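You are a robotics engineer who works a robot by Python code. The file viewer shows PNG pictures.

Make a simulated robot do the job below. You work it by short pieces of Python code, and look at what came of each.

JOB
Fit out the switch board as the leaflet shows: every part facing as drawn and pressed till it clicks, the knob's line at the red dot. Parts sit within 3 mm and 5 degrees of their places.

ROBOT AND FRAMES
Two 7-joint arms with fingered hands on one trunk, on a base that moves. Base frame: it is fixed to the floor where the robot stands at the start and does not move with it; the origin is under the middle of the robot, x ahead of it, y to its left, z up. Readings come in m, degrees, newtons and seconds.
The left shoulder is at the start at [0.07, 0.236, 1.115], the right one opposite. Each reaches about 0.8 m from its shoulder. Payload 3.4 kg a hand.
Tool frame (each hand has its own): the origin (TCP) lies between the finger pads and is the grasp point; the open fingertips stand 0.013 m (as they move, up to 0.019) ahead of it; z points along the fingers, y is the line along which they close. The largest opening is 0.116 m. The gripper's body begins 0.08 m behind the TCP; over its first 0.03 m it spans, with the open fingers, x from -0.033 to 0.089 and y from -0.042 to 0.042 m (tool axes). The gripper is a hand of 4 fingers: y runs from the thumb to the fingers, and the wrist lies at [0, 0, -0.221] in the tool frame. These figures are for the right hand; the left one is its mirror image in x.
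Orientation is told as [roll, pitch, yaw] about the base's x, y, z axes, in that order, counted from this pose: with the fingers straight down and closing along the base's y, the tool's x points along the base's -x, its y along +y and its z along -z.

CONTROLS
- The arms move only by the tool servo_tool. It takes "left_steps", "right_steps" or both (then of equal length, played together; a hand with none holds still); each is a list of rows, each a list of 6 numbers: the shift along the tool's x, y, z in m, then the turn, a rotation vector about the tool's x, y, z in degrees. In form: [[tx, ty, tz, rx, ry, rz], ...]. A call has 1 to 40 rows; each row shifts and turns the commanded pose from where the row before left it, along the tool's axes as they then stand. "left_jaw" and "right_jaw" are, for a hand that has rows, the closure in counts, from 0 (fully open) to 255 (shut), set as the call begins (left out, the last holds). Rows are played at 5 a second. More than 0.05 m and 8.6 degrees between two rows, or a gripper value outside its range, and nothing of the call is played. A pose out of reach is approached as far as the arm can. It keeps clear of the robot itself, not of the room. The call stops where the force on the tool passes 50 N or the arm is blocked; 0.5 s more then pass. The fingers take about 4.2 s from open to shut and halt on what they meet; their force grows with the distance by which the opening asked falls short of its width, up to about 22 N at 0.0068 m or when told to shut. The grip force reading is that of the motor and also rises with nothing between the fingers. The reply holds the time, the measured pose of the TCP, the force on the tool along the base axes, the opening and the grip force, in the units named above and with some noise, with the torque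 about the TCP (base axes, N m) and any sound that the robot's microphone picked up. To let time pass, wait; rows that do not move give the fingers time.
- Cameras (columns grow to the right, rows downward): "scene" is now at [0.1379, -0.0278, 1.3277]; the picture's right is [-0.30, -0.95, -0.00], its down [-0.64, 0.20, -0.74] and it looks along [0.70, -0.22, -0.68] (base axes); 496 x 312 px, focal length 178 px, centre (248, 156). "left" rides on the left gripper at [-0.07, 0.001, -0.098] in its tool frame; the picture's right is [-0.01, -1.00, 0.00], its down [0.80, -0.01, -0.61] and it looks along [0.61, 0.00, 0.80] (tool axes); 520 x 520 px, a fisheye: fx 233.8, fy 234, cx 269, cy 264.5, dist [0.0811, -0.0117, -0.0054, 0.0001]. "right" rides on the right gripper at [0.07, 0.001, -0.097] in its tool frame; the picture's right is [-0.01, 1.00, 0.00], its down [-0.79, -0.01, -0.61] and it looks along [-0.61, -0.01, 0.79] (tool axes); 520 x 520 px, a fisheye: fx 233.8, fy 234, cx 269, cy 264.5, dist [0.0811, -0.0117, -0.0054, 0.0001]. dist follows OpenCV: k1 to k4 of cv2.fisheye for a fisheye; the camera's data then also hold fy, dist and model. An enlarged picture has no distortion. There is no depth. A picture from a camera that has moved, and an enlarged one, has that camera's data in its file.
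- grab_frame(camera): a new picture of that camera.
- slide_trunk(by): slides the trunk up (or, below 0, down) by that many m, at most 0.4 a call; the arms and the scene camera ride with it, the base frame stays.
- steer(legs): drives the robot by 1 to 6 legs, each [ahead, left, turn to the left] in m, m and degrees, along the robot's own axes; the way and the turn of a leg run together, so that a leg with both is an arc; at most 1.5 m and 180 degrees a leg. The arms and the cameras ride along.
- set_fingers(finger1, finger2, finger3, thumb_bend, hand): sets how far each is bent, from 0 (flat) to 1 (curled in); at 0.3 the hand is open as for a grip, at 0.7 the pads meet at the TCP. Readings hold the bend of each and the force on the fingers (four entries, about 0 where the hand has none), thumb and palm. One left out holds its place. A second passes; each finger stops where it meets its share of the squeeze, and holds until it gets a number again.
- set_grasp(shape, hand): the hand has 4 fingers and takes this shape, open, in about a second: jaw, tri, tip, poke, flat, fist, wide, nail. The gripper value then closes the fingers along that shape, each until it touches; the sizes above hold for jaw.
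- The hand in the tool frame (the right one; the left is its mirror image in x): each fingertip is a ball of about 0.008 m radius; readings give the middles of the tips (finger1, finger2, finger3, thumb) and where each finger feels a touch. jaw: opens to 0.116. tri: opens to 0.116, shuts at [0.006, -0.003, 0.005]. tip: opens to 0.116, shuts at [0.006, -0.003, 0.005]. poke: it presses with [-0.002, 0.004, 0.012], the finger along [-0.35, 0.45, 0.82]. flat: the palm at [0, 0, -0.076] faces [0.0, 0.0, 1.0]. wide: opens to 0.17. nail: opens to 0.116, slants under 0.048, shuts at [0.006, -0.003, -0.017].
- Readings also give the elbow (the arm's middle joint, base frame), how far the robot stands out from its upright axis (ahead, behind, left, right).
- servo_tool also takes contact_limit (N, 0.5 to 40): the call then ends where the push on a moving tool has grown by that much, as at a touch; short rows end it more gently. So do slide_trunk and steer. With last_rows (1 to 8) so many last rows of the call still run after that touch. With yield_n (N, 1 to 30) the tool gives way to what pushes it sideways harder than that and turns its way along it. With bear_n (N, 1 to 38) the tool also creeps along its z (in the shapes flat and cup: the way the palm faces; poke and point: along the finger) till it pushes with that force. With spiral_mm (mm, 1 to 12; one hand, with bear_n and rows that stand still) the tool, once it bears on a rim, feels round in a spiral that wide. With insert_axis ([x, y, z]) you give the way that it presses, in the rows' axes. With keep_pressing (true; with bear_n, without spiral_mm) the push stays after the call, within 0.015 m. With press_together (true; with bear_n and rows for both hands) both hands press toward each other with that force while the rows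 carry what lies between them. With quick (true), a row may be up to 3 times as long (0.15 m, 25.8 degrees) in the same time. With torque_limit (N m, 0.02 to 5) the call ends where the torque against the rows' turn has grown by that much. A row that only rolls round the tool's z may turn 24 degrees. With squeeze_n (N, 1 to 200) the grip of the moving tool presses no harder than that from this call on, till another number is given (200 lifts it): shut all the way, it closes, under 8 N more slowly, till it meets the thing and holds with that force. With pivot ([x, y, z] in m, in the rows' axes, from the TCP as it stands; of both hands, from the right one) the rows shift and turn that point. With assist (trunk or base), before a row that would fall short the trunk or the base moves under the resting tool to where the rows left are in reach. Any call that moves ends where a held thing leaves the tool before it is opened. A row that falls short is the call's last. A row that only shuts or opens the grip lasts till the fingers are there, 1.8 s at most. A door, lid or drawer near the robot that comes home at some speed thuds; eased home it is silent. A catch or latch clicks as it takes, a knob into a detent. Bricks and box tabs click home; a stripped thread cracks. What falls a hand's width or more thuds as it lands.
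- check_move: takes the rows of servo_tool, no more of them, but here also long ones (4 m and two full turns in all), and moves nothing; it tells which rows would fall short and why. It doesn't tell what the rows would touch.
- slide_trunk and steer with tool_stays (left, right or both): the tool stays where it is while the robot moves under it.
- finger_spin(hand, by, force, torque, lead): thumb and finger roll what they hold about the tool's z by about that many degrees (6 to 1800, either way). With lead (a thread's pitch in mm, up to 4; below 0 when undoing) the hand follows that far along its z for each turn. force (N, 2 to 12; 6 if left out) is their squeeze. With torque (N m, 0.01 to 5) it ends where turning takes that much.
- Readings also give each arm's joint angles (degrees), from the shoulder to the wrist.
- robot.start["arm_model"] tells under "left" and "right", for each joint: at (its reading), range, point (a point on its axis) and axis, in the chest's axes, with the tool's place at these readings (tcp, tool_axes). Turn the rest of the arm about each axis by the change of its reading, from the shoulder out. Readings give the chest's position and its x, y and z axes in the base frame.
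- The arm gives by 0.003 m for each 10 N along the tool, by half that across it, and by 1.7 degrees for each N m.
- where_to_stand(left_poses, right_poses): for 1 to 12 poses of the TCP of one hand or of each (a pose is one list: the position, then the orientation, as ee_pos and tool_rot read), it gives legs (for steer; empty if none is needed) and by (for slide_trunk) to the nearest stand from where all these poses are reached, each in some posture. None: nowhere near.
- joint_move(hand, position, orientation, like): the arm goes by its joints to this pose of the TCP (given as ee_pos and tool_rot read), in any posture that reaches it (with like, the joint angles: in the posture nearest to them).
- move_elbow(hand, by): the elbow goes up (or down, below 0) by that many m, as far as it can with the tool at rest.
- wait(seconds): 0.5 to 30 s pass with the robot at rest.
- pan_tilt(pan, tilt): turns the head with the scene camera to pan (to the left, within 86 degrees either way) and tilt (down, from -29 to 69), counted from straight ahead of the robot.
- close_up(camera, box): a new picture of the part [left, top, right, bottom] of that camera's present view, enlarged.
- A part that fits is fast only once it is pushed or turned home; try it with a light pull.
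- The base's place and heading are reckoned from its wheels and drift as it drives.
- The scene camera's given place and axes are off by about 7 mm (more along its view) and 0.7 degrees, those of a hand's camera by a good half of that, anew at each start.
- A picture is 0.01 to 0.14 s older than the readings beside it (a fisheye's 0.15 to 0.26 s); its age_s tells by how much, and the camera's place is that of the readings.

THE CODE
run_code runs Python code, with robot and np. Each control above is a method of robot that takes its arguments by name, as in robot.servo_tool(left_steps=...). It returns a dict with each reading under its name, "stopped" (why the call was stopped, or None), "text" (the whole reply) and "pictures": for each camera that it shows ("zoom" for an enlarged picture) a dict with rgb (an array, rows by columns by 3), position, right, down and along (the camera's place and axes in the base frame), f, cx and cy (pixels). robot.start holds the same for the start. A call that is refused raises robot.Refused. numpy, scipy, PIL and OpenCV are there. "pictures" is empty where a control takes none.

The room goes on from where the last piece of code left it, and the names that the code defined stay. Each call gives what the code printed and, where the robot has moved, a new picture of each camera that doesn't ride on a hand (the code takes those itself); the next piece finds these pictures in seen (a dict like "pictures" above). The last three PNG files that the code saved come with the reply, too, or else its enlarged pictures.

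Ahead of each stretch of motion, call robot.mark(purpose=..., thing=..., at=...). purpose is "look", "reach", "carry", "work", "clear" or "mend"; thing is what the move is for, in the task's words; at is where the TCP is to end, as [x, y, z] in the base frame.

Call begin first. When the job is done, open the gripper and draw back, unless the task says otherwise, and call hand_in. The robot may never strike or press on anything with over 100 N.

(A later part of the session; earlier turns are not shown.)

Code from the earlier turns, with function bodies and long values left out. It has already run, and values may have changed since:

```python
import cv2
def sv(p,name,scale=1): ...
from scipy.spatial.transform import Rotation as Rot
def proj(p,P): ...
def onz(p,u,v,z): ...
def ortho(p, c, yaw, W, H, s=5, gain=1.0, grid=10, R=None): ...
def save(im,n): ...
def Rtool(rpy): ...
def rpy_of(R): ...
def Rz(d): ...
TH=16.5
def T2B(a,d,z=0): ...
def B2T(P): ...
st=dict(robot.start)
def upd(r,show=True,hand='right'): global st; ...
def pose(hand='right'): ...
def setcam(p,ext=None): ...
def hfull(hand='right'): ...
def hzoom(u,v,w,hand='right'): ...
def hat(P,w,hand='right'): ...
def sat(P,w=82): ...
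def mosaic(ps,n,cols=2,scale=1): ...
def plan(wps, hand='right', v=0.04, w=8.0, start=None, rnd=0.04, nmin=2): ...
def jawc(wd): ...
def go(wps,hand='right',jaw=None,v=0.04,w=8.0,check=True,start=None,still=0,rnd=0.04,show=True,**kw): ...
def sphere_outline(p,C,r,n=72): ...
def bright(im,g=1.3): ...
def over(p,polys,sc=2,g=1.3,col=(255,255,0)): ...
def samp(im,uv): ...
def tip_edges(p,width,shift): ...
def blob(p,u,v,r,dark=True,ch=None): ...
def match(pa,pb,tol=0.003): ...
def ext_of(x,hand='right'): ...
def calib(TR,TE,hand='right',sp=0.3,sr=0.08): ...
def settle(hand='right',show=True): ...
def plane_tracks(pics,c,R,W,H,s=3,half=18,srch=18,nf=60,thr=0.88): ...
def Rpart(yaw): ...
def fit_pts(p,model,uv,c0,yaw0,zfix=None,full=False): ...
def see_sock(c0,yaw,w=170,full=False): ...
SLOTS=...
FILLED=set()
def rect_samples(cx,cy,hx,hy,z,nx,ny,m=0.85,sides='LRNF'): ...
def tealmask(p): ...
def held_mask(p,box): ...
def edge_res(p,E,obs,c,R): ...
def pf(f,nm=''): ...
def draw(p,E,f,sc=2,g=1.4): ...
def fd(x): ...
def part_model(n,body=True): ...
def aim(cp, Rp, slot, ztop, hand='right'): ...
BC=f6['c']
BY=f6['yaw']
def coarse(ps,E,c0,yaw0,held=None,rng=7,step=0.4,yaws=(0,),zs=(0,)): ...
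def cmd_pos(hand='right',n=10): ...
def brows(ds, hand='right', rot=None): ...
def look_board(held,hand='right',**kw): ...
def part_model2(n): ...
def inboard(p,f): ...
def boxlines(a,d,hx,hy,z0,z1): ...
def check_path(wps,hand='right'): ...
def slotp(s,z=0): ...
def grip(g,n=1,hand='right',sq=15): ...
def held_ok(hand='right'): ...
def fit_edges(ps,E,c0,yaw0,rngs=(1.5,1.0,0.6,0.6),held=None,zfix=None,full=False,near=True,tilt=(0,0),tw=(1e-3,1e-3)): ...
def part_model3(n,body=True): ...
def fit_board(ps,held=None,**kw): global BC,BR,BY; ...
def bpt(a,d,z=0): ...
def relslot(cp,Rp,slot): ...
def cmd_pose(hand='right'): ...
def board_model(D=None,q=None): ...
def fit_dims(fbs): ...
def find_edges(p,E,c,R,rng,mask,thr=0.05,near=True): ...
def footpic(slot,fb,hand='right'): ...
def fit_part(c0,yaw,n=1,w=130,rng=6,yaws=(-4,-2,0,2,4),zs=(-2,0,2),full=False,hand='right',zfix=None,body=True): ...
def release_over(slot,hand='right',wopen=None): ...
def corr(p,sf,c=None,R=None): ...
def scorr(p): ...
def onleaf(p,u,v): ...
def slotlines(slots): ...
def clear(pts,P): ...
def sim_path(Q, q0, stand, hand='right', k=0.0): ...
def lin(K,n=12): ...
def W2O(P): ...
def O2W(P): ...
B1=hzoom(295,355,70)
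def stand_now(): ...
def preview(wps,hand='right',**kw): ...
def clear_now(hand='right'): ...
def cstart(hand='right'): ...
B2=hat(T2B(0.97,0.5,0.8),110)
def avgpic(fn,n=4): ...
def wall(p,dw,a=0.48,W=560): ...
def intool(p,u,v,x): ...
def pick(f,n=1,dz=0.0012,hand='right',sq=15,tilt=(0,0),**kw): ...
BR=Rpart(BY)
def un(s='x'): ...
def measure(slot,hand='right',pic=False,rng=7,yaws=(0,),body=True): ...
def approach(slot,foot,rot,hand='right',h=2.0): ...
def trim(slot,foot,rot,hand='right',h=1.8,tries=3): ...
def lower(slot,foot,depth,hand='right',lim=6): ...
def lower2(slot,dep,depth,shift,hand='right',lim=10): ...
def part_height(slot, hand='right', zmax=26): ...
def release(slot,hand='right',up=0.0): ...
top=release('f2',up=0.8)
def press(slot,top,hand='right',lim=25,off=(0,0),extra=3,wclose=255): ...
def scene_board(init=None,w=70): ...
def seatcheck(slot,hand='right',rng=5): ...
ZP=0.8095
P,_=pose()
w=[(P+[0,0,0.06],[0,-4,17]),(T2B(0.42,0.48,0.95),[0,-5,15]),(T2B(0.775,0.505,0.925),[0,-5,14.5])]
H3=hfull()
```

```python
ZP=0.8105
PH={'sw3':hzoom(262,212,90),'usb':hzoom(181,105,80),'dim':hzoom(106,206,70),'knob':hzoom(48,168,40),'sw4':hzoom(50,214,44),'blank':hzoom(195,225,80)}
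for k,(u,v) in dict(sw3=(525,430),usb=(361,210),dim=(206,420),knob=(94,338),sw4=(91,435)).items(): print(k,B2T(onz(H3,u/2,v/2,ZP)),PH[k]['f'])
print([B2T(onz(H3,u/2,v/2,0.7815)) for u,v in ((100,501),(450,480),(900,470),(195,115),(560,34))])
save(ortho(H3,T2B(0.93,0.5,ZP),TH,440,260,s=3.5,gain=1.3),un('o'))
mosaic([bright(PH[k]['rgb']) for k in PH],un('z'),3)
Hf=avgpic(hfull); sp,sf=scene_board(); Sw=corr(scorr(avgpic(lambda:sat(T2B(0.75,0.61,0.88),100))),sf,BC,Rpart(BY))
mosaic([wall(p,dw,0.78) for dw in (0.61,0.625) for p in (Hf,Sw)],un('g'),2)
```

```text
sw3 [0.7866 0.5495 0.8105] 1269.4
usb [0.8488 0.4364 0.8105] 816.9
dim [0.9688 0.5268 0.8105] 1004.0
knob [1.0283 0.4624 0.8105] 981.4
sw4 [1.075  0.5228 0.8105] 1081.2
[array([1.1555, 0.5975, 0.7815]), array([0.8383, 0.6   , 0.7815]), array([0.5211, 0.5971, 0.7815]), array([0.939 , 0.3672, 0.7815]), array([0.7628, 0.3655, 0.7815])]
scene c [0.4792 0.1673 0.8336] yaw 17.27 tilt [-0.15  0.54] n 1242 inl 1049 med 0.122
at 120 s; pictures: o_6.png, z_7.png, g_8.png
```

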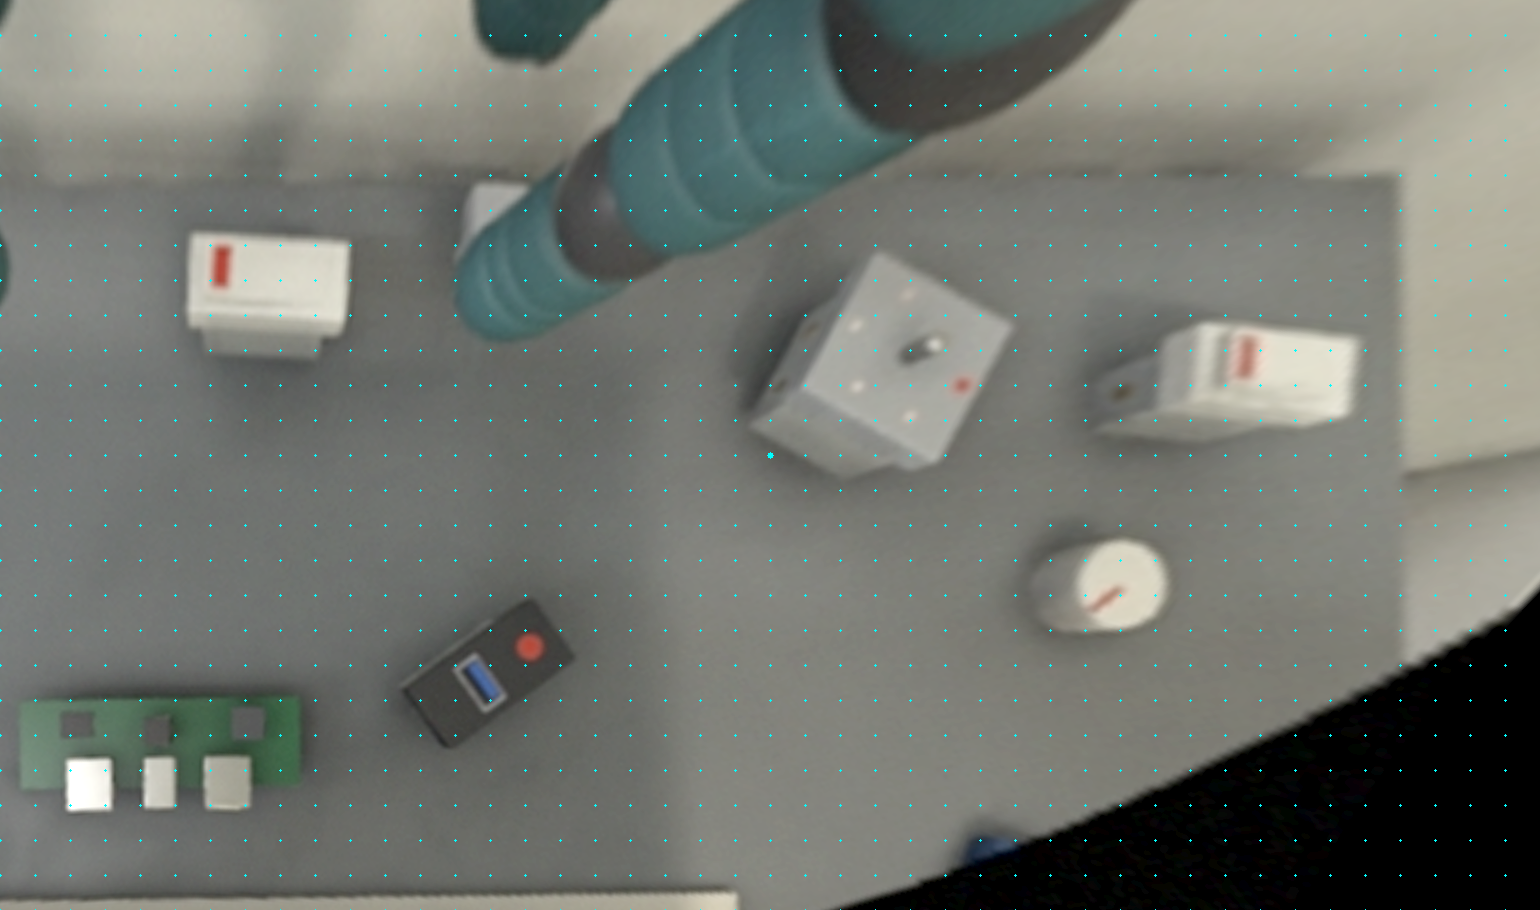

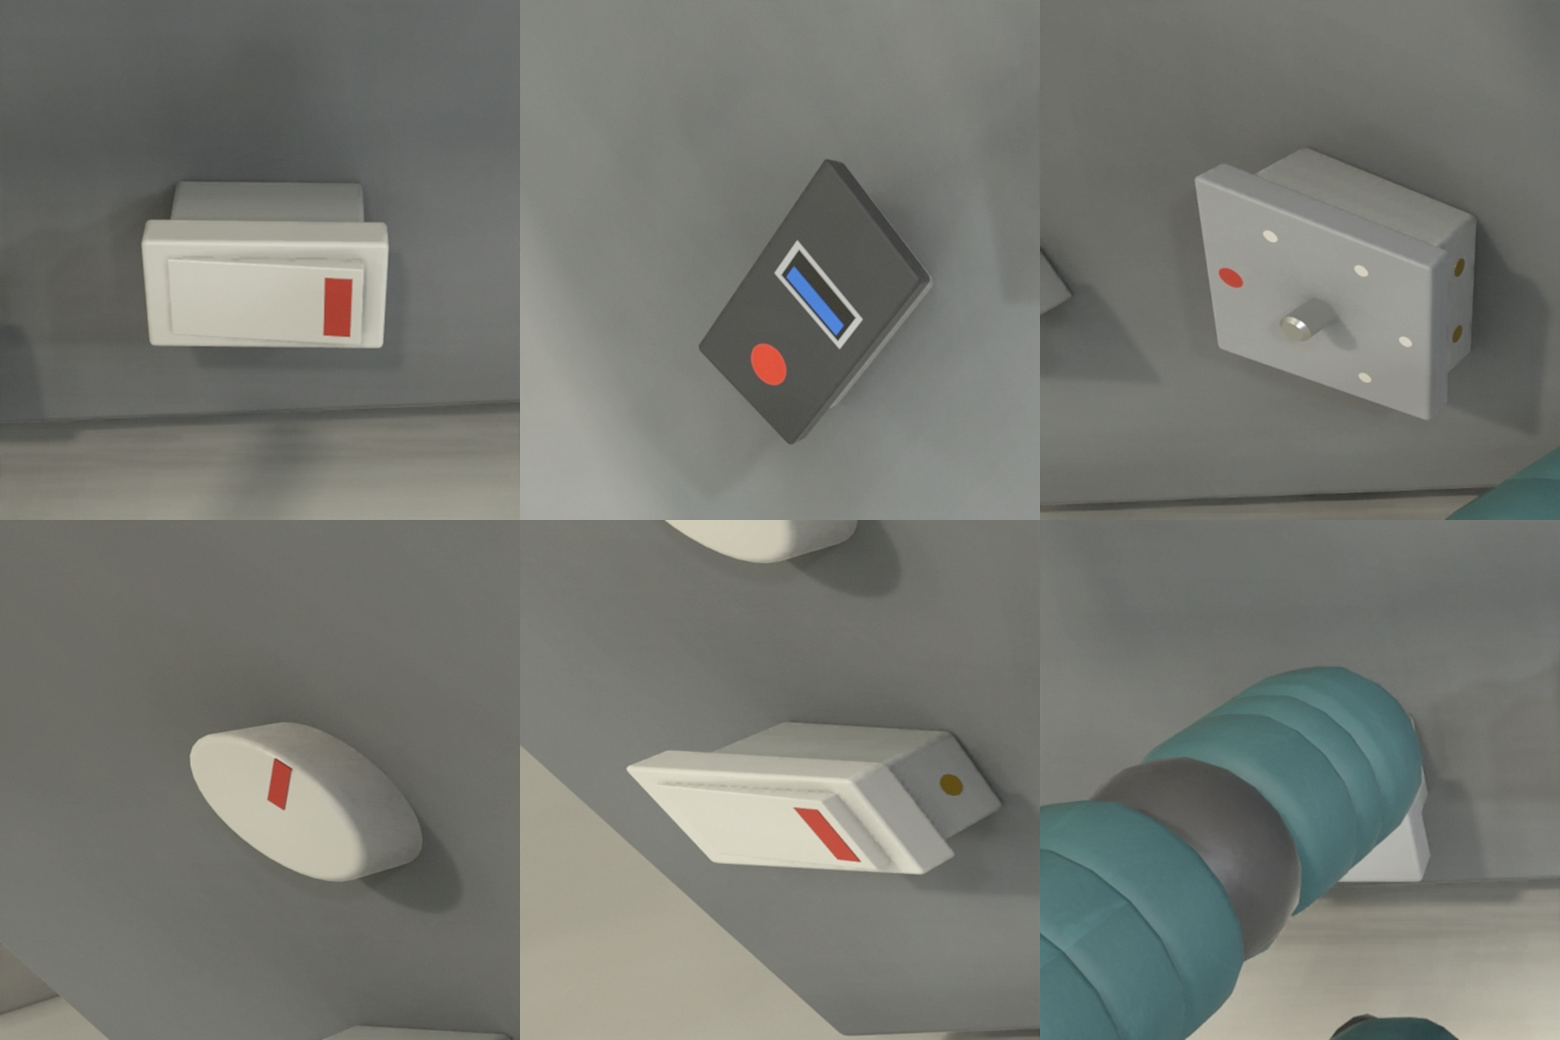

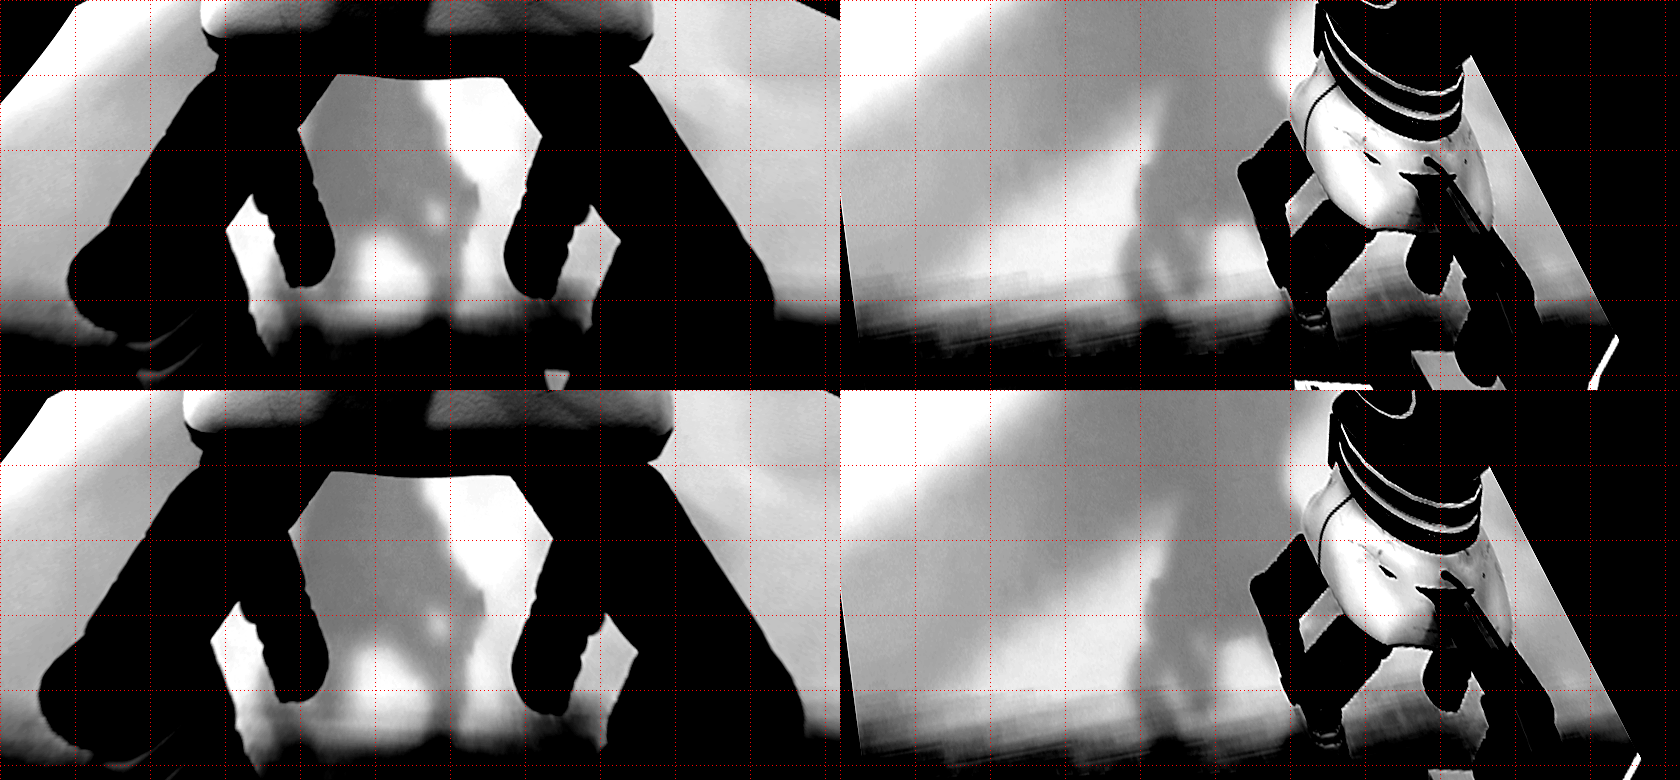

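```python
_pm3=part_model3
def part_model3(n,body=True):
    if n: return _pm3(n,body)
    E=[rect_samples(0,0,22.6,11,-0.75,0,16,0.8,'LR'),rect_samples(0,0,22.5,10.97,-0.3,30,0,0.9,'F'),rect_samples(0,0,22.5,11.03,-8.3,24,0,0.9,'N')]
    if body:
        E.append(rect_samples(0,0,18.5,9.4,-28.4,20,0,0.85,'N')); E.append([[sg*18.65,-8.8,z,sg,0,0,0,0,1] for sg in(-1,1) for z in np.linspace(-27,-17,8)])
    return np.vstack(E)
f=fit_part(T2B(0.7866,0.5495,0.8105),14.3,0,w=90,yaws=(-2,0,2),zs=(-3,0,3)); print(B2T(f['c']))
PIN=np.array([-0.019,0,0.0012])
def pinch_pose(c,rpy): return np.array(c)-Rtool(rpy)@PIN
rp=[0,-5,f['yaw']]; Tp=pinch_pose([*f['c'][:2],0.8105],rp)
w=[(Tp+[0,0,0.055],rp),(Tp+[0,0,0.024],rp)]; preview(w)
r=go(w); settle(); clear_now()
f=fit_part([*f['c'][:2],0.8105],f['yaw'],0,w=140,yaws=(-1,0,1),zs=(-3,-1.5,0,1.5,3))
mosaic([draw(f['p'],f['E'],f,1.5,1.2),bright(hfull()['rgb'])],un('f'))
```

```text
part c [ 1.0439 -0.3006  0.8106] yaw 13.47 tilt [0. 0.] n 122 inl 100 med 0.034
   in tool [-34.68  -9.4  119.23]
[0.7866 0.5512 0.8106]
   preview q [  43.   87. -105.   66.  123.  -30.  -80.] elbow [0.7798 0.3223 1.2925] min clear [0.184 0.174 0.102 0.106] err 0.0 rows 5
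t 121.8 stopped None | {"right joints allow a turn about the tool's z of": [250.0, -90.0]}
   ee_pos=[1.0229, -0.3032, 0.8326] tool_rot=[-0.2, -5.0, 13.4] contact_force=[0.3, -0.6, 0.1] width=0.0602 grasp_force=0.1 finger forces=[0.0, 0.1, 0.1, 0.1, 0.0, 0.0] joint angles=[41.8, 87.7, -103.8, 66.5, 123.0, -29.8, -79.8] elbow=[0.8212, -0.3554, 1.2956] base [0.3332, -0.1967, 61.9] chest [0.3331, -0.1987, 1.3265]
   rows 5 err mm [-2.5  1.9 -1.4]
   settled t 122.3 [1.0228, -0.3033, 0.8323] [-0.2, -5.0, 13.4] moved [-0.1 -0.1 -0.3] F [0.28, 0.01, -0.2] w 0.0602 {}
   elbow [0.7809 0.3216 1.2937] clear [0.185 0.175 0.101 0.107] tcp [0.7831 0.5302 0.8323]
part c [ 1.0421 -0.3002  0.8097] yaw 13.34 tilt [0. 0.] n 122 inl 114 med 0.040
   in tool [-17.46  -1.41  24.25]
at 122 s; pictures: scene, f_9.png
```

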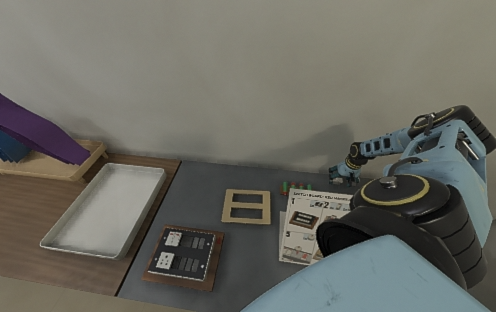

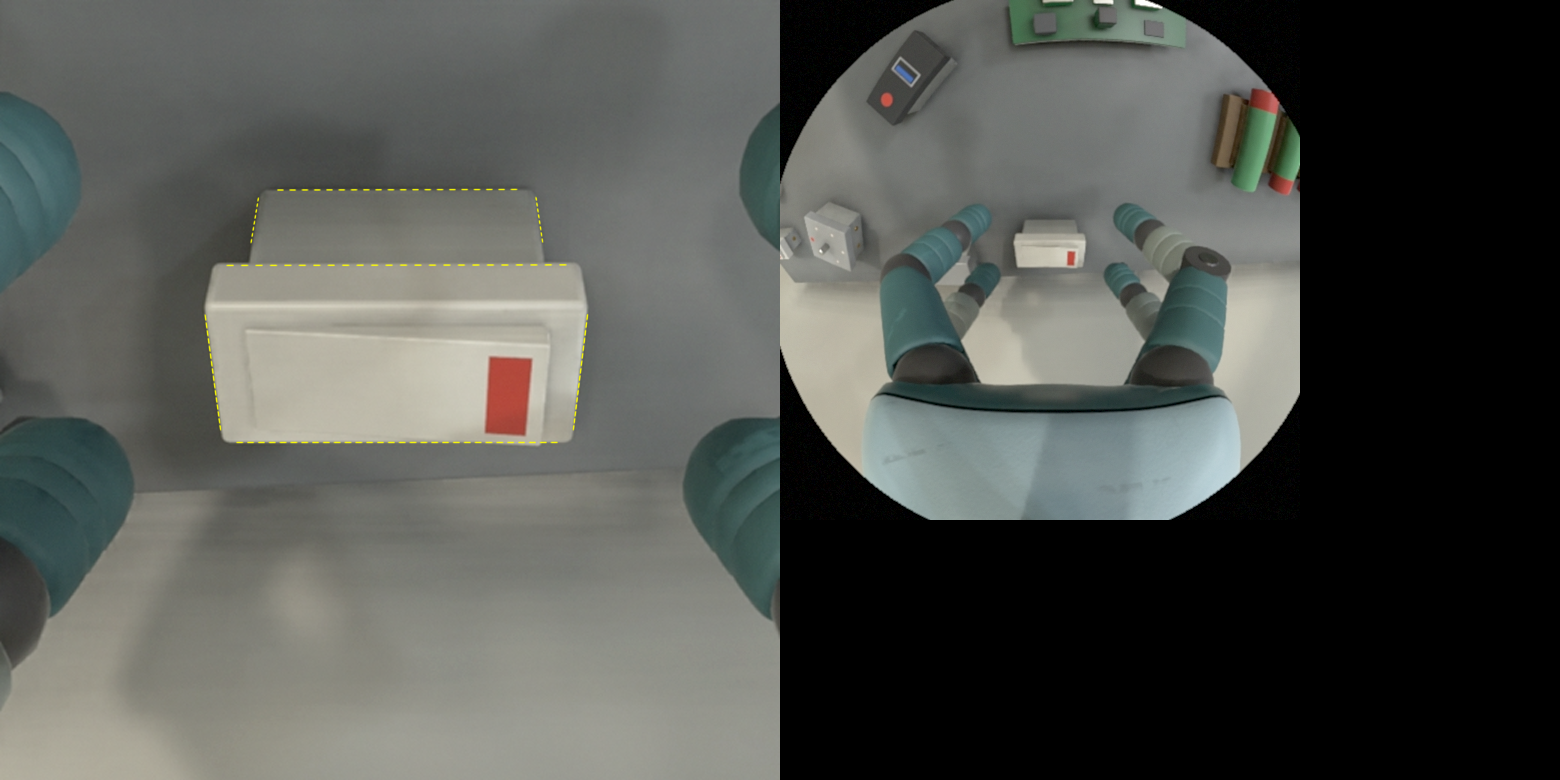

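```python
def pinch_down(f,pitch=-5,n=0):
    rp=[0,pitch,f['yaw']]; r=go([(pinch_pose(f['c'],rp),rp)],v=0.015,jaw=jawc(0.055)); settle()
    g=fit_part(f['c'],f['yaw'],n,w=150,rng=4,yaws=(-1,0,1),zs=(-3,-2,-1,0,1,2,3)); o=g['intool']-PIN*1000
    if g['inl']>60 and np.abs(o).max()<7 and not (abs(o[0])<1.5 and abs(o[1])<1.5 and abs(o[2])<1.1):
        upd(robot.servo_tool(right_steps=[[*map(float,o/1000),0,0,0]]),False); settle()
        g=fit_part(g['c'],g['yaw'],n,w=150,rng=4,yaws=(-1,0,1),zs=(-3,-2,-1,0,1,2,3)); o=g['intool']-PIN*1000
    g['ok']=g['inl']>60 and np.abs(o).max()<1.8; return g
def fit_pinched(n=0,body=True):
    P,R=pose(); return fit_part(P+R@PIN,st['right_tool_rot'][2],n,w=150,rng=3,yaws=(-2,-1,0,1,2),zs=(-2,-1,0,1,2),full=True,body=body)
g=pinch_down(f)
if g['ok']:
    r=upd(robot.set_fingers(hand='right',finger2=0.62,finger3=0.62)); settle(); print(st['right_bend'],st['right_finger forces'],st['right_fingertips'])
    g=fit_pinched()
save(draw(g['p'],g['E'],g,1.5,1.2),un('p'))
```

```text
t 123.7 stopped None | {"right joints allow a turn about the tool's z of": [270.0, -80.0]}
   ee_pos=[1.0247, -0.3052, 0.8097] tool_rot=[0.4, -4.8, 13.6] contact_force=[0.7, -0.2, -1.1] width=0.0546 grasp_force=0.0 finger forces=[0.0, 0.1, 0.0, 0.0, 0.0, 0.0] joint angles=[37.9, 82.6, -103.6, 59.9, 131.8, -28.6, -86.7] elbow=[0.8257, -0.3462, 1.2753] base [0.3332, -0.1967, 61.9] chest [0.3331, -0.1987, 1.3265]
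   rows 4 err mm [ 1.1 -0.6  0.5]
   settled t 124.2 [1.0246, -0.3052, 0.8095] [0.4, -4.8, 13.6] moved [-0.1  0.  -0.2] F [-0.05, 0.07, 0.21] w 0.0546 {}
part c [ 1.0433 -0.3009  0.8095] yaw 13.81 tilt [0. 0.] n 122 inl 103 med 0.072
   in tool [-19.1   -0.2    1.55]
t 125.3 stopped None | {'left_mean force': [0.22, -0.21, 0.19], 'right_mean force': [0.31, -0.32, 0.46], 'right_touch': [None, [-0.0185, 0.0216, 0.0062], [-0.0189, -0.023, 0.0055], None]}
   ee_pos=[1.0245, -0.3053, 0.8102] tool_rot=[0.4, -4.9, 13.5] contact_force=[0.5, 0.6, 2.0] width=0.0554 grasp_force=2.6 finger forces=[0.1, 2.8, 2.7, 0.1, 0.1, 0.1] joint angles=[38.0, 82.7, -103.7, 60.0, 131.6, -28.5, -86.6] elbow=[0.8257, -0.3462, 1.2753] base [0.3332, -0.1967, 61.9] chest [0.3327, -0.1986, 1.3265]
   settled t 125.8 [1.0233, -0.3049, 0.8105] [0.4, -4.9, 13.5] moved [-1.2  0.4  0.3] F [-0.09, -0.3, 1.94] w 0.0554 {}
[0.51, 0.56, 0.55, 0.51] [0.0, 3.0, 3.0, 0.0, 0.0, 0.1] [[0.0191, 0.0351, 0.0048], [-0.0191, 0.0287, 0.0055], [-0.0192, -0.029, 0.0066], [0.0191, -0.0345, 0.005]]
part c [ 1.0418 -0.3005  0.81  ] yaw 12.76 tilt [ 0.48 -0.77] n 95 inl 80 med 0.053
   in tool [-18.89  -0.01   2.09]
at 126 s; pictures: scene, p_10.png
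```

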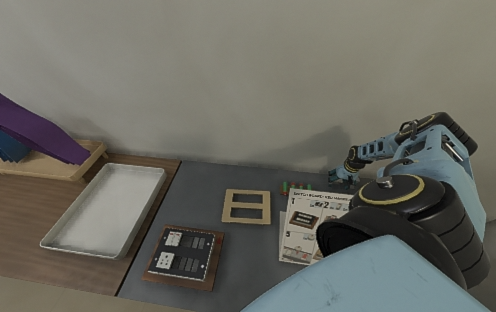

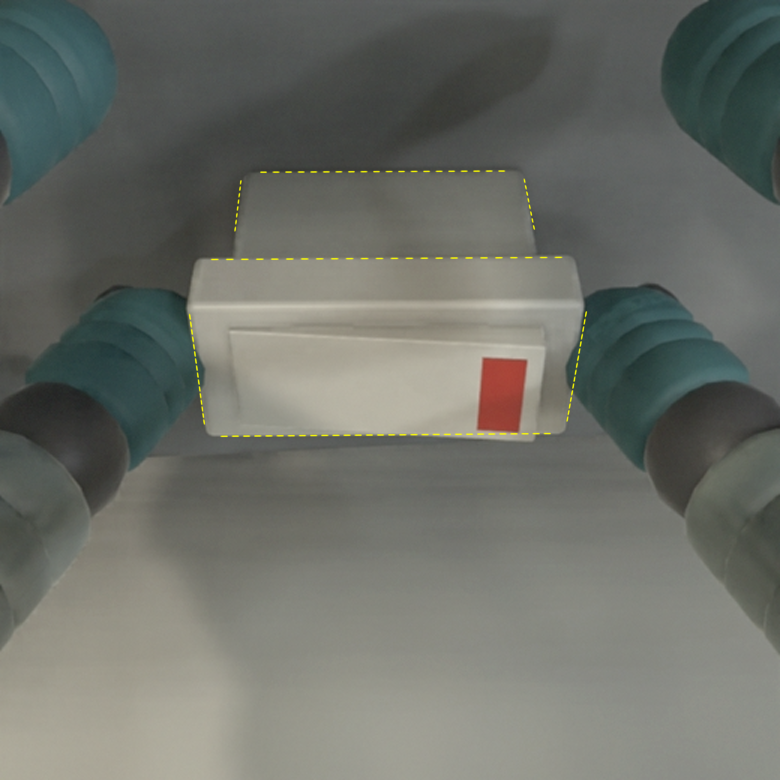

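```python
upd(robot.servo_tool(right_steps=[[0]*6],squeeze_n=200),False); print(st['right_finger forces'])
r=upd(robot.set_fingers(hand='right',finger2=0.7,finger3=0.7)); print(st['right_bend'],st['right_fingertips'])
robot.mark(purpose='carry',thing='switch',at=list(slotp('n3',18)+BR@[-0.019,0,0]))
P,_=pose(); e=st['right_tool_rot']
r=go([(P+[-0.004,0,0.04],e)],v=0.02); settle()
g=fit_pinched(); save(draw(g['p'],g['E'],g,1.5,1.2),un('p'))
```

```text
[0.0, 3.0, 2.9, 0.0, 0.0, 0.0]
t 126.9 stopped None | {'left_mean force': [0.07, 0.08, 0.25], 'right_mean force': [-0.35, 0.03, 3.04], 'right_touch': [None, [-0.019, 0.0218, 0.0073], [-0.0178, -0.0225, 0.0073], None]}
   ee_pos=[1.0242, -0.3051, 0.8108] tool_rot=[0.4, -5.0, 13.5] contact_force=[0.2, 0.5, 3.6] width=0.0554 grasp_force=4.5 finger forces=[0.1, 4.5, 4.6, 0.1, 0.0, 0.0] joint angles=[38.0, 82.9, -103.7, 60.3, 131.5, -28.4, -86.5] elbow=[0.8226, -0.3478, 1.2739] base [0.3332, -0.1967, 61.9] chest [0.3316, -0.1973, 1.3277]
[0.51, 0.56, 0.55, 0.51] [[0.0191, 0.0351, 0.0048], [-0.0187, 0.0277, 0.0067], [-0.0186, -0.03, 0.0073], [0.0191, -0.0345, 0.005]]
t 128.3 stopped None | {'right_touch': [None, [-0.0192, 0.0222, 0.0067], [-0.0197, -0.0237, 0.0063], None], "right joints allow a turn about the tool's z of": [250.0, -90.0]}
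   ee_pos=[1.0205, -0.3046, 0.8493] tool_rot=[0.2, -5.0, 13.4] contact_force=[-0.1, 0.4, 0.7] width=0.0554 grasp_force=4.3 finger forces=[0.1, 4.2, 4.2, 0.0, 0.0, 0.1] joint angles=[41.6, 91.5, -101.4, 70.9, 119.4, -30.9, -77.2] elbow=[0.8173, -0.3668, 1.3077] base [0.3332, -0.1967, 61.9] chest [0.3324, -0.1972, 1.3277]
   rows 5 err mm [ 0.3  0.5 -1.5]
   settled t 128.8 [1.0205, -0.3046, 0.8494] [0.3, -4.9, 13.4] moved [0.  0.  0.1] F [-0.37, -0.27, -0.46] w 0.0554 {}
part c [ 1.0393 -0.3     0.8468] yaw 12.70 tilt [ 0.51 -0.93] n 92 inl 82 med 0.049
   in tool [-19.07   0.13   4.23]
at 129 s; pictures: scene, p_11.png
```

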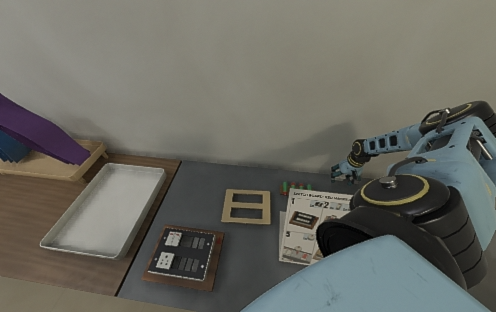

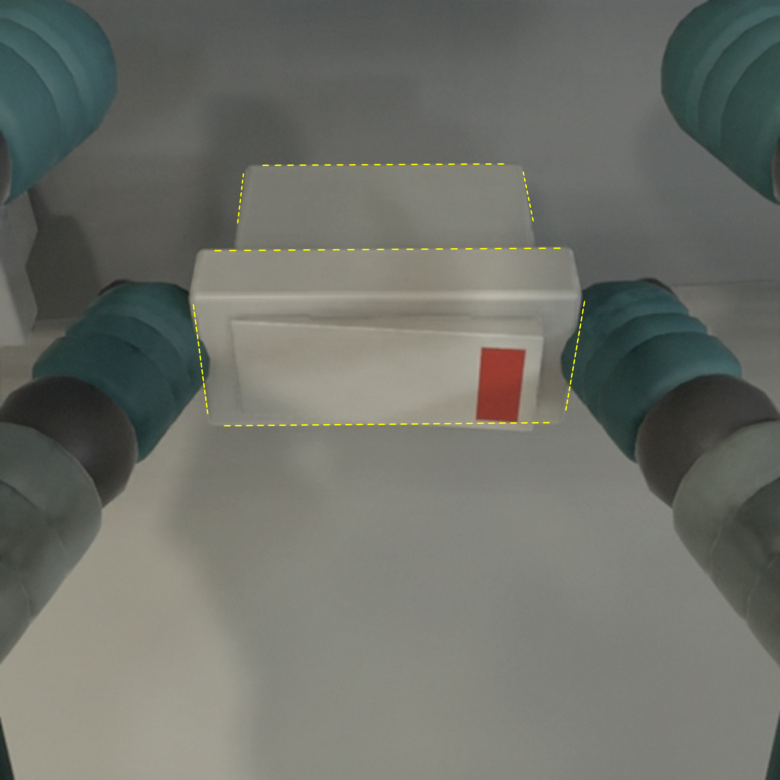

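```python
z0=g['intool'][2]
def fit_pinched(n=0,body=True):
    P,R=pose(); return fit_part(P+R@(PIN+[0,0,0.002]),st['right_tool_rot'][2],n,w=150,rng=3,yaws=(-2,-1,0,1,2),zs=(-3,-2,-1,0,1,2),full=True,body=body)
upd(robot.wait(seconds=1.5),False); g=fit_pinched(); print(st['right_finger forces'])
assert g['intool'][2]-z0<0.25
def relslot(cp,Rp,slot):
    o=slotp(slot); M=BR.T@Rp; M=max((M@Rz(k) for k in (0,90,180,270)),key=lambda m:m[0,0])
    top=BR.T@(cp-o)*1000; foot=BR.T@(cp-0.029*Rp[:,2]-o)*1000; rot=Rot.from_matrix(M).as_rotvec(degrees=True)
    print('   part top',top.round(2),'foot',foot.round(2),'rot',rot.round(2)); return foot,rot
def held_mask(p,box):
    m=np.zeros(p['rgb'].shape[:2],np.uint8)
    if box is not None and 'P' in p:
        hx,hy,z0,z1=box[:4]; cx=0
        if PINCH[0]: hx,hy,cx=14,24,-19
        C=np.array([[cx+sx*hx,sy*hy,z] for sx in(-1,1) for sy in(-1,1) for z in (z0,z1)])/1000
        cv2.fillConvexPoly(m,cv2.convexHull(proj(p,p['P']+C@p['R'].T).astype(np.int32)),1)
    return m>0
PINCH=[True]; _measure=measure
def measure(slot,hand='right',pic=False,rng=7,yaws=(0,),body=True):
    if not PINCH[0]: return _measure(slot,hand,pic,rng,yaws,body)
    V,fb=look_board((0,0,-1,30),hand,rng=rng,yaws=yaws); g=fit_pinched(body=body)
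    if pic: mosaic([draw(V['mid'],fb['E'],fb,1),draw(g['p'],g['E'],g,1,1.2),footpic(slot,fb,hand)],un('m'),3)
    return relslot(g['c'],g['R'],slot)+(fb,g)
def footpic(slot,fb,hand='right'):
    P,R=pose(hand); p=hat(slotp(slot)+R@[0.01 if PINCH[0] else 0.019,0,0],70 if SLOTS[slot][2]==1 and not PINCH[0] else 100,hand); return draw(p,fb['E'],fb,1.5,1.6)
def aim(g,slot,ztop,k):
    # tool pose with the part's top ztop mm over the slot; k: the part frame's yaw relative to the board
    P,R=pose(); dR=Rpart(BY+k)@g['R'].T; return slotp(slot,ztop)+dR@(P-g['c']),rpy_of(dR@R)
BY=17.25; BR=Rpart(BY); BC=np.array([0.478,0.1664,0.8376])
T,e=aim(g,'n3',44,-90); print(T,e)
w=[(T2B(0.775,0.505,0.93),[0,-5,13]),(T2B(0.40,0.48,0.95),[0,-5,-20]),(T+[0,0,0.05],e),(T,e)]; preview(w,rnd=0.08,v=0.035)
r=go(w,start=cstart(),rnd=0.08,v=0.035); settle(); clear_now()
foot,rot,fb,g=measure('n3',pic=True,yaws=(-0.5,0,0.5))
```

```text
part c [ 1.0401 -0.304   0.8469] yaw 13.22 tilt [ 0.52 -0.29] n 83 inl 73 med 0.048
   in tool [-18.98  -3.99   4.06]
[0.0, 4.3, 4.2, 0.0, 0.0, 0.0]
[0.4389 0.1865 0.8842] [  0.5965  -4.3847 -72.5988]
   preview q [ 49.  -7. -80.  63.  48. -88. 114.] elbow [0.4124 0.2122 1.1558] min clear [0.066 0.056 0.066 0.09 ] err 0.0 rows 29
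t 137.6 stopped None | {'right_touch': [None, [-0.0187, 0.0219, 0.0071], [-0.0192, -0.0235, 0.0075], None], "right joints allow a turn about the tool's z of": [60.0, -290.0]}
   ee_pos=[0.4372, 0.1866, 0.8843] tool_rot=[0.4, -4.4, -72.6] contact_force=[0.1, -0.6, -0.8] width=0.0554 grasp_force=4.5 finger forces=[0.0, 4.1, 4.2, 0.0, 0.1, 0.0] joint angles=[50.0, -6.3, -81.9, 65.0, 50.3, -87.7, 115.1] elbow=[0.6219, -0.0361, 1.1561] base [0.3332, -0.1967, 61.9] chest [0.3312, -0.1936, 1.3281]
   rows 29 err mm [-1.7  0.1  0.1]
   settled t 138.1 [0.4371, 0.1865, 0.8844] [0.4, -4.4, -72.7] moved [-0.1 -0.1  0.1] F [0.06, 0.15, -0.49] w 0.0554 {}
   elbow [0.4093 0.2182 1.1592] clear [0.128 0.118 0.128 0.338] tcp [0.1472 0.1077 0.8844]
board c [0.4778 0.1673 0.8376] yaw 17.39 tilt [ 0.29 -0.12] n 240 inl 220 med 0.040
part c [0.4424 0.169  0.8828] yaw -72.21 tilt [0.19 0.54] n 92 inl 74 med 0.052
   in tool [-18.1   -0.14   3.05]
   part top [-0.65  2.28 45.4 ] foot [-0.62  2.41 16.4 ] rot [ 0.25 -0.06  0.4 ]
at 138 s; pictures: scene
```

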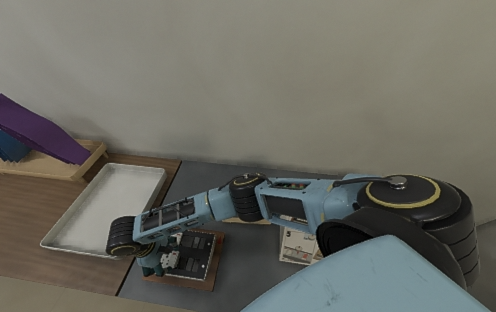

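```python
_mos=mosaic
def mosaic(ps,n,cols=2,scale=1):
    w=max((p['rgb'] if isinstance(p,dict) else p).shape[1] for p in ps)*cols*scale
    _mos(ps,n,cols,scale*min(1,1950/w))
g=fit_pinched(); print(edge_res(g['ps'][0],g['E'],g['obs'][0],g['c'],g['R']).round(2))
mosaic([draw(g['p'],g['E'],g,1.5,1.2),draw(hzoom(270,260,200),fb['E'],fb,1.5)],un('m'))
```

```text
part c [0.4424 0.169  0.8828] yaw -72.20 tilt [0.18 0.56] n 92 inl 74 med 0.048
   in tool [-18.1   -0.15   3.05]
[-0.36 -0.13 -0.11  0.12  0.03 -0.41 -0.44 -0.45 -0.46  0.43  0.4   0.36  0.32  0.25  0.1   0.07  0.07  0.07  0.07  0.06  0.05  0.01 -0.   -0.01
 -0.01 -0.03 -0.02 -0.    0.01 -0.01 -0.02  0.01  0.14  0.17 -0.01 -0.05 -0.04 -0.02 -0.02 -0.03 -0.01 -0.03 -0.    0.02  0.04  0.05  0.06  0.05
  0.05  0.06  0.06  0.05  0.03  0.02  0.19  0.19  0.03  0.05  0.04  0.05  0.05  0.04  0.07  0.04  0.04  0.04  0.01  0.01  0.02  0.02 -0.04 -0.08
 -0.09 -0.09 -0.08 -0.01 -0.4  -0.4  -0.38 -0.37 -0.37 -0.38 -0.38 -0.38 -0.01 -0.   -0.01 -0.04 -0.06 -0.08 -0.09 -0.1 ]
at 138 s; pictures: m_13.png
```

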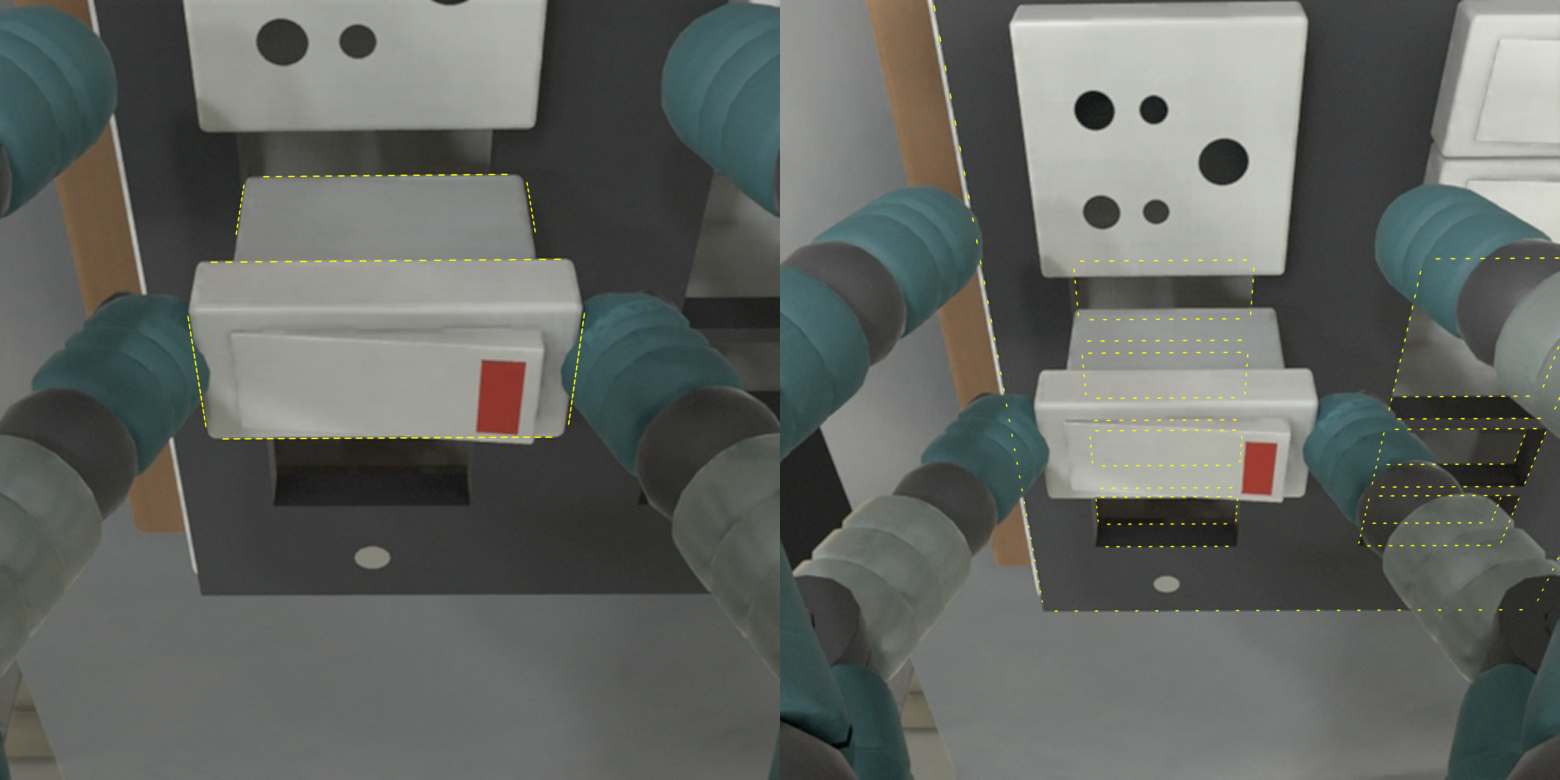

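```python
def part_model3(n,body=True):
    if n: return _pm3(n,body)
    E=[rect_samples(0,0,22.6,11,-0.75,0,12,0.8,'LR'),[[sg*22.62,-10.2,z,sg,0,0,0,0,1] for sg in(-1,1) for z in np.linspace(-6.5,-1.5,10)],rect_samples(0,0,22.5,10.97,-0.3,20,0,0.9,'F'),rect_samples(0,0,22.5,11.03,-8.3,20,0,0.9,'N')]
    if body:
        E.append(rect_samples(0,0,18.5,9.4,-28.4,20,0,0.85,'N')); E.append([[sg*BODYL,-8.8,z,sg,0,0,0,0,1] for sg in(-1,1) for z in np.linspace(-27,-14,12)])
    return np.vstack(E)
BODYL=18.65
def groups(ff):
    r=edge_res(ff['ps'][0],ff['E'],ff['obs'][0],ff['c'],ff['R']); I=np.array([o[0] for o in ff['obs'][0]]); b=np.cumsum([0,12,12,10,10,20,20,20,12,12])
    print('   groups',[(round(float(np.median(r[(I>=x)&(I<y)])),2) if ((I>=x)&(I<y)).any() else None) for x,y in zip(b[:-1],b[1:])])
ff=fit_edges([f['p']],part_model3(0),f['c'],f['yaw'],rngs=(0.8,0.6)); pf(ff); groups(ff)
ff=fit_edges([PH['sw3']],part_model3(0),[1.0439,-0.3006,0.8106],13.47,rngs=(0.8,0.6)); pf(ff); groups(ff)
g=fit_pinched(); groups(g)
def box_edges(q,hx,hy,z0,z1,r=0.8,bias=0.1,dens=0.6):
    # silhouette edges of a rounded box seen from q (mm, part frame)
    E=[]; c=np.array([0,0,(z0+z1)/2]); h=np.array([hx,hy,(z1-z0)/2])
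    for ax in range(3):
        i,j=[k for k in range(3) if k!=ax]; t=np.eye(3)[ax]
        for si in(-1,1):
            for sj in(-1,1):
                m=c.copy(); m[i]+=si*(h[i]-r); m[j]+=sj*(h[j]-r); v=q-m
                if (v[i]*si>0)==(v[j]*sj>0): continue
                n=np.cross(t,v); n/=np.linalg.norm(n); n*=np.sign(n[i]*si+n[j]*sj)
                for s in np.linspace(-h[ax]+1.5,h[ax]-1.5,max(3,int(2*h[ax]*dens))): E.append(np.r_[m+n*(r+bias)+s*t,n,t])
    return np.array(E)
def gen_model(q,hx,hy,bx,by,bias=0.1):
    A=box_edges(q,hx,hy,-9,0,bias=bias); B=box_edges(q,bx,by,-29,-8,bias=bias); keep=[]
    for e in B:
        pts=e[:3]+np.outer(np.linspace(0,45,60),(q-e[:3])/np.linalg.norm(q-e[:3]))
        keep.append(not ((np.abs(pts[:,0])<hx+1)&(np.abs(pts[:,1])<hy+1)&(pts[:,2]>-10)&(pts[:,2]<1)).any())
    return np.vstack([A,B[np.array(keep)]])
sp,sf=scene_board(); Sg=corr(scorr(avgpic(lambda:sat(g['c']+[0.015,-0.005,-0.01],40))),sf,BC,BR)
Eg=gen_model(g['R'].T@(Sg['position']-g['c'])*1000,22.5,11,18.5,9.5)
save(draw(Sg,Eg,g,3,1.3),un('m'))
```

```text
c [ 1.0422 -0.3002  0.8095] yaw 13.37 tilt [0. 0.] n 128 inl 121 med 0.044
   groups [0.02, -0.01, -0.03, 0.01, 0.06, 0.22, 0.01, -0.11, -0.18]
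 c [ 1.0438 -0.3006  0.8108] yaw 13.53 tilt [0. 0.] n 128 inl 112 med 0.033
   groups [0.01, -0.01, -0.04, 0.02, 0.06, 0.27, -0.0, -0.04, -0.22]
part c [0.4426 0.1683 0.8819] yaw -72.28 tilt [0.01 0.17] n 99 inl 85 med 0.077
   in tool [-18.74  -0.19   3.98]
   groups [-0.06, -0.02, -0.04, -0.02, 0.26, 0.07, 0.06, -0.07, -0.11]
scene c [0.479  0.167  0.8347] yaw 17.21 tilt [-0.07  0.69] n 1096 inl 922 med 0.109
at 138 s; pictures: m_14.png
```

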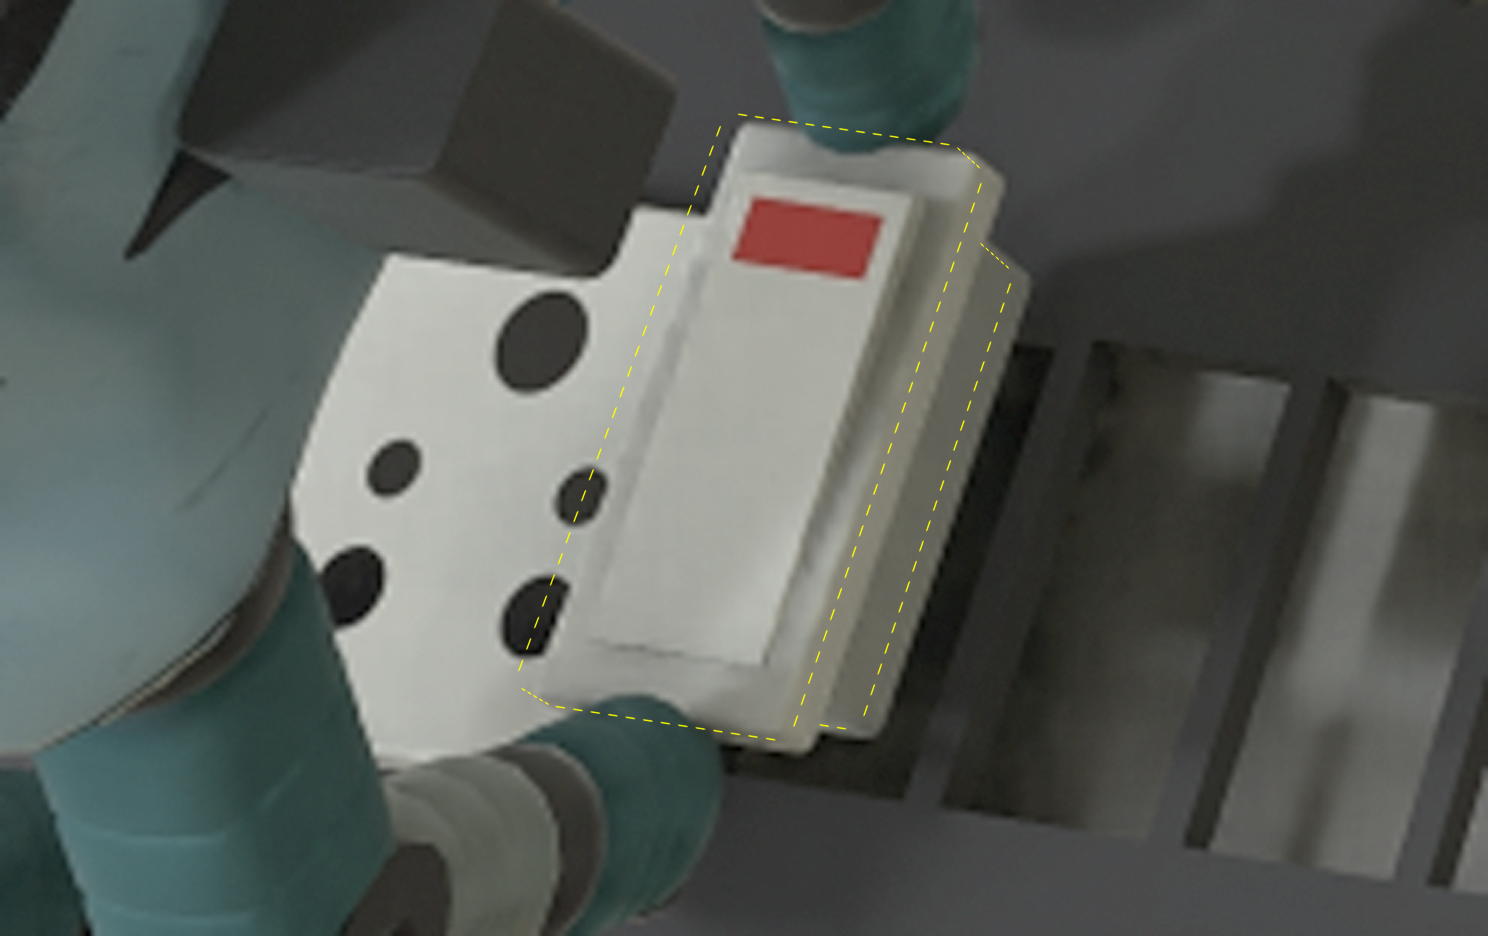

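```python
B_=inboard(Sg,dict(c=BC,R=BR)); Eb=board_model(None,B_['position']*1000)
im=over(B_,[proj(B_,np.array([e[:3]-0.4*e[6:9],e[:3]+0.4*e[6:9]])/1000) for e in Eb]+[proj(B_,l) for l in slotlines(FILLED)],3,1.8); save(im,un('m'))
print({k:Sg[k] for k in ('f','cx','cy')},[(p['f'],p['cx'],p['cy'],p['position']) for p in sp])
A=inboard(hzoom(270,230,200),fb); save(over(A,[proj(A,np.array([e[:3]-0.4*e[6:9],e[:3]+0.4*e[6:9]])/1000) for e in fb['E']]+[proj(A,l) for l in slotlines(FILLED)],3,1.5),un('m'))
```

```text
{'f': 2204.7, 'cx': 1181.7, 'cy': -1133.0} [(1257.9, 812.6, -580.8, array([ 0.4285, -0.1166,  1.5352])), (1257.9, 652.7, -602.1, array([ 0.4285, -0.1166,  1.5352])), (1259.9, 766.0, -451.2, array([ 0.4285, -0.1166,  1.5352])), (1257.9, 614.5, -469.1, array([ 0.4285, -0.1166,  1.5352]))]
at 138 s; pictures: m_15.png, m_16.png
```

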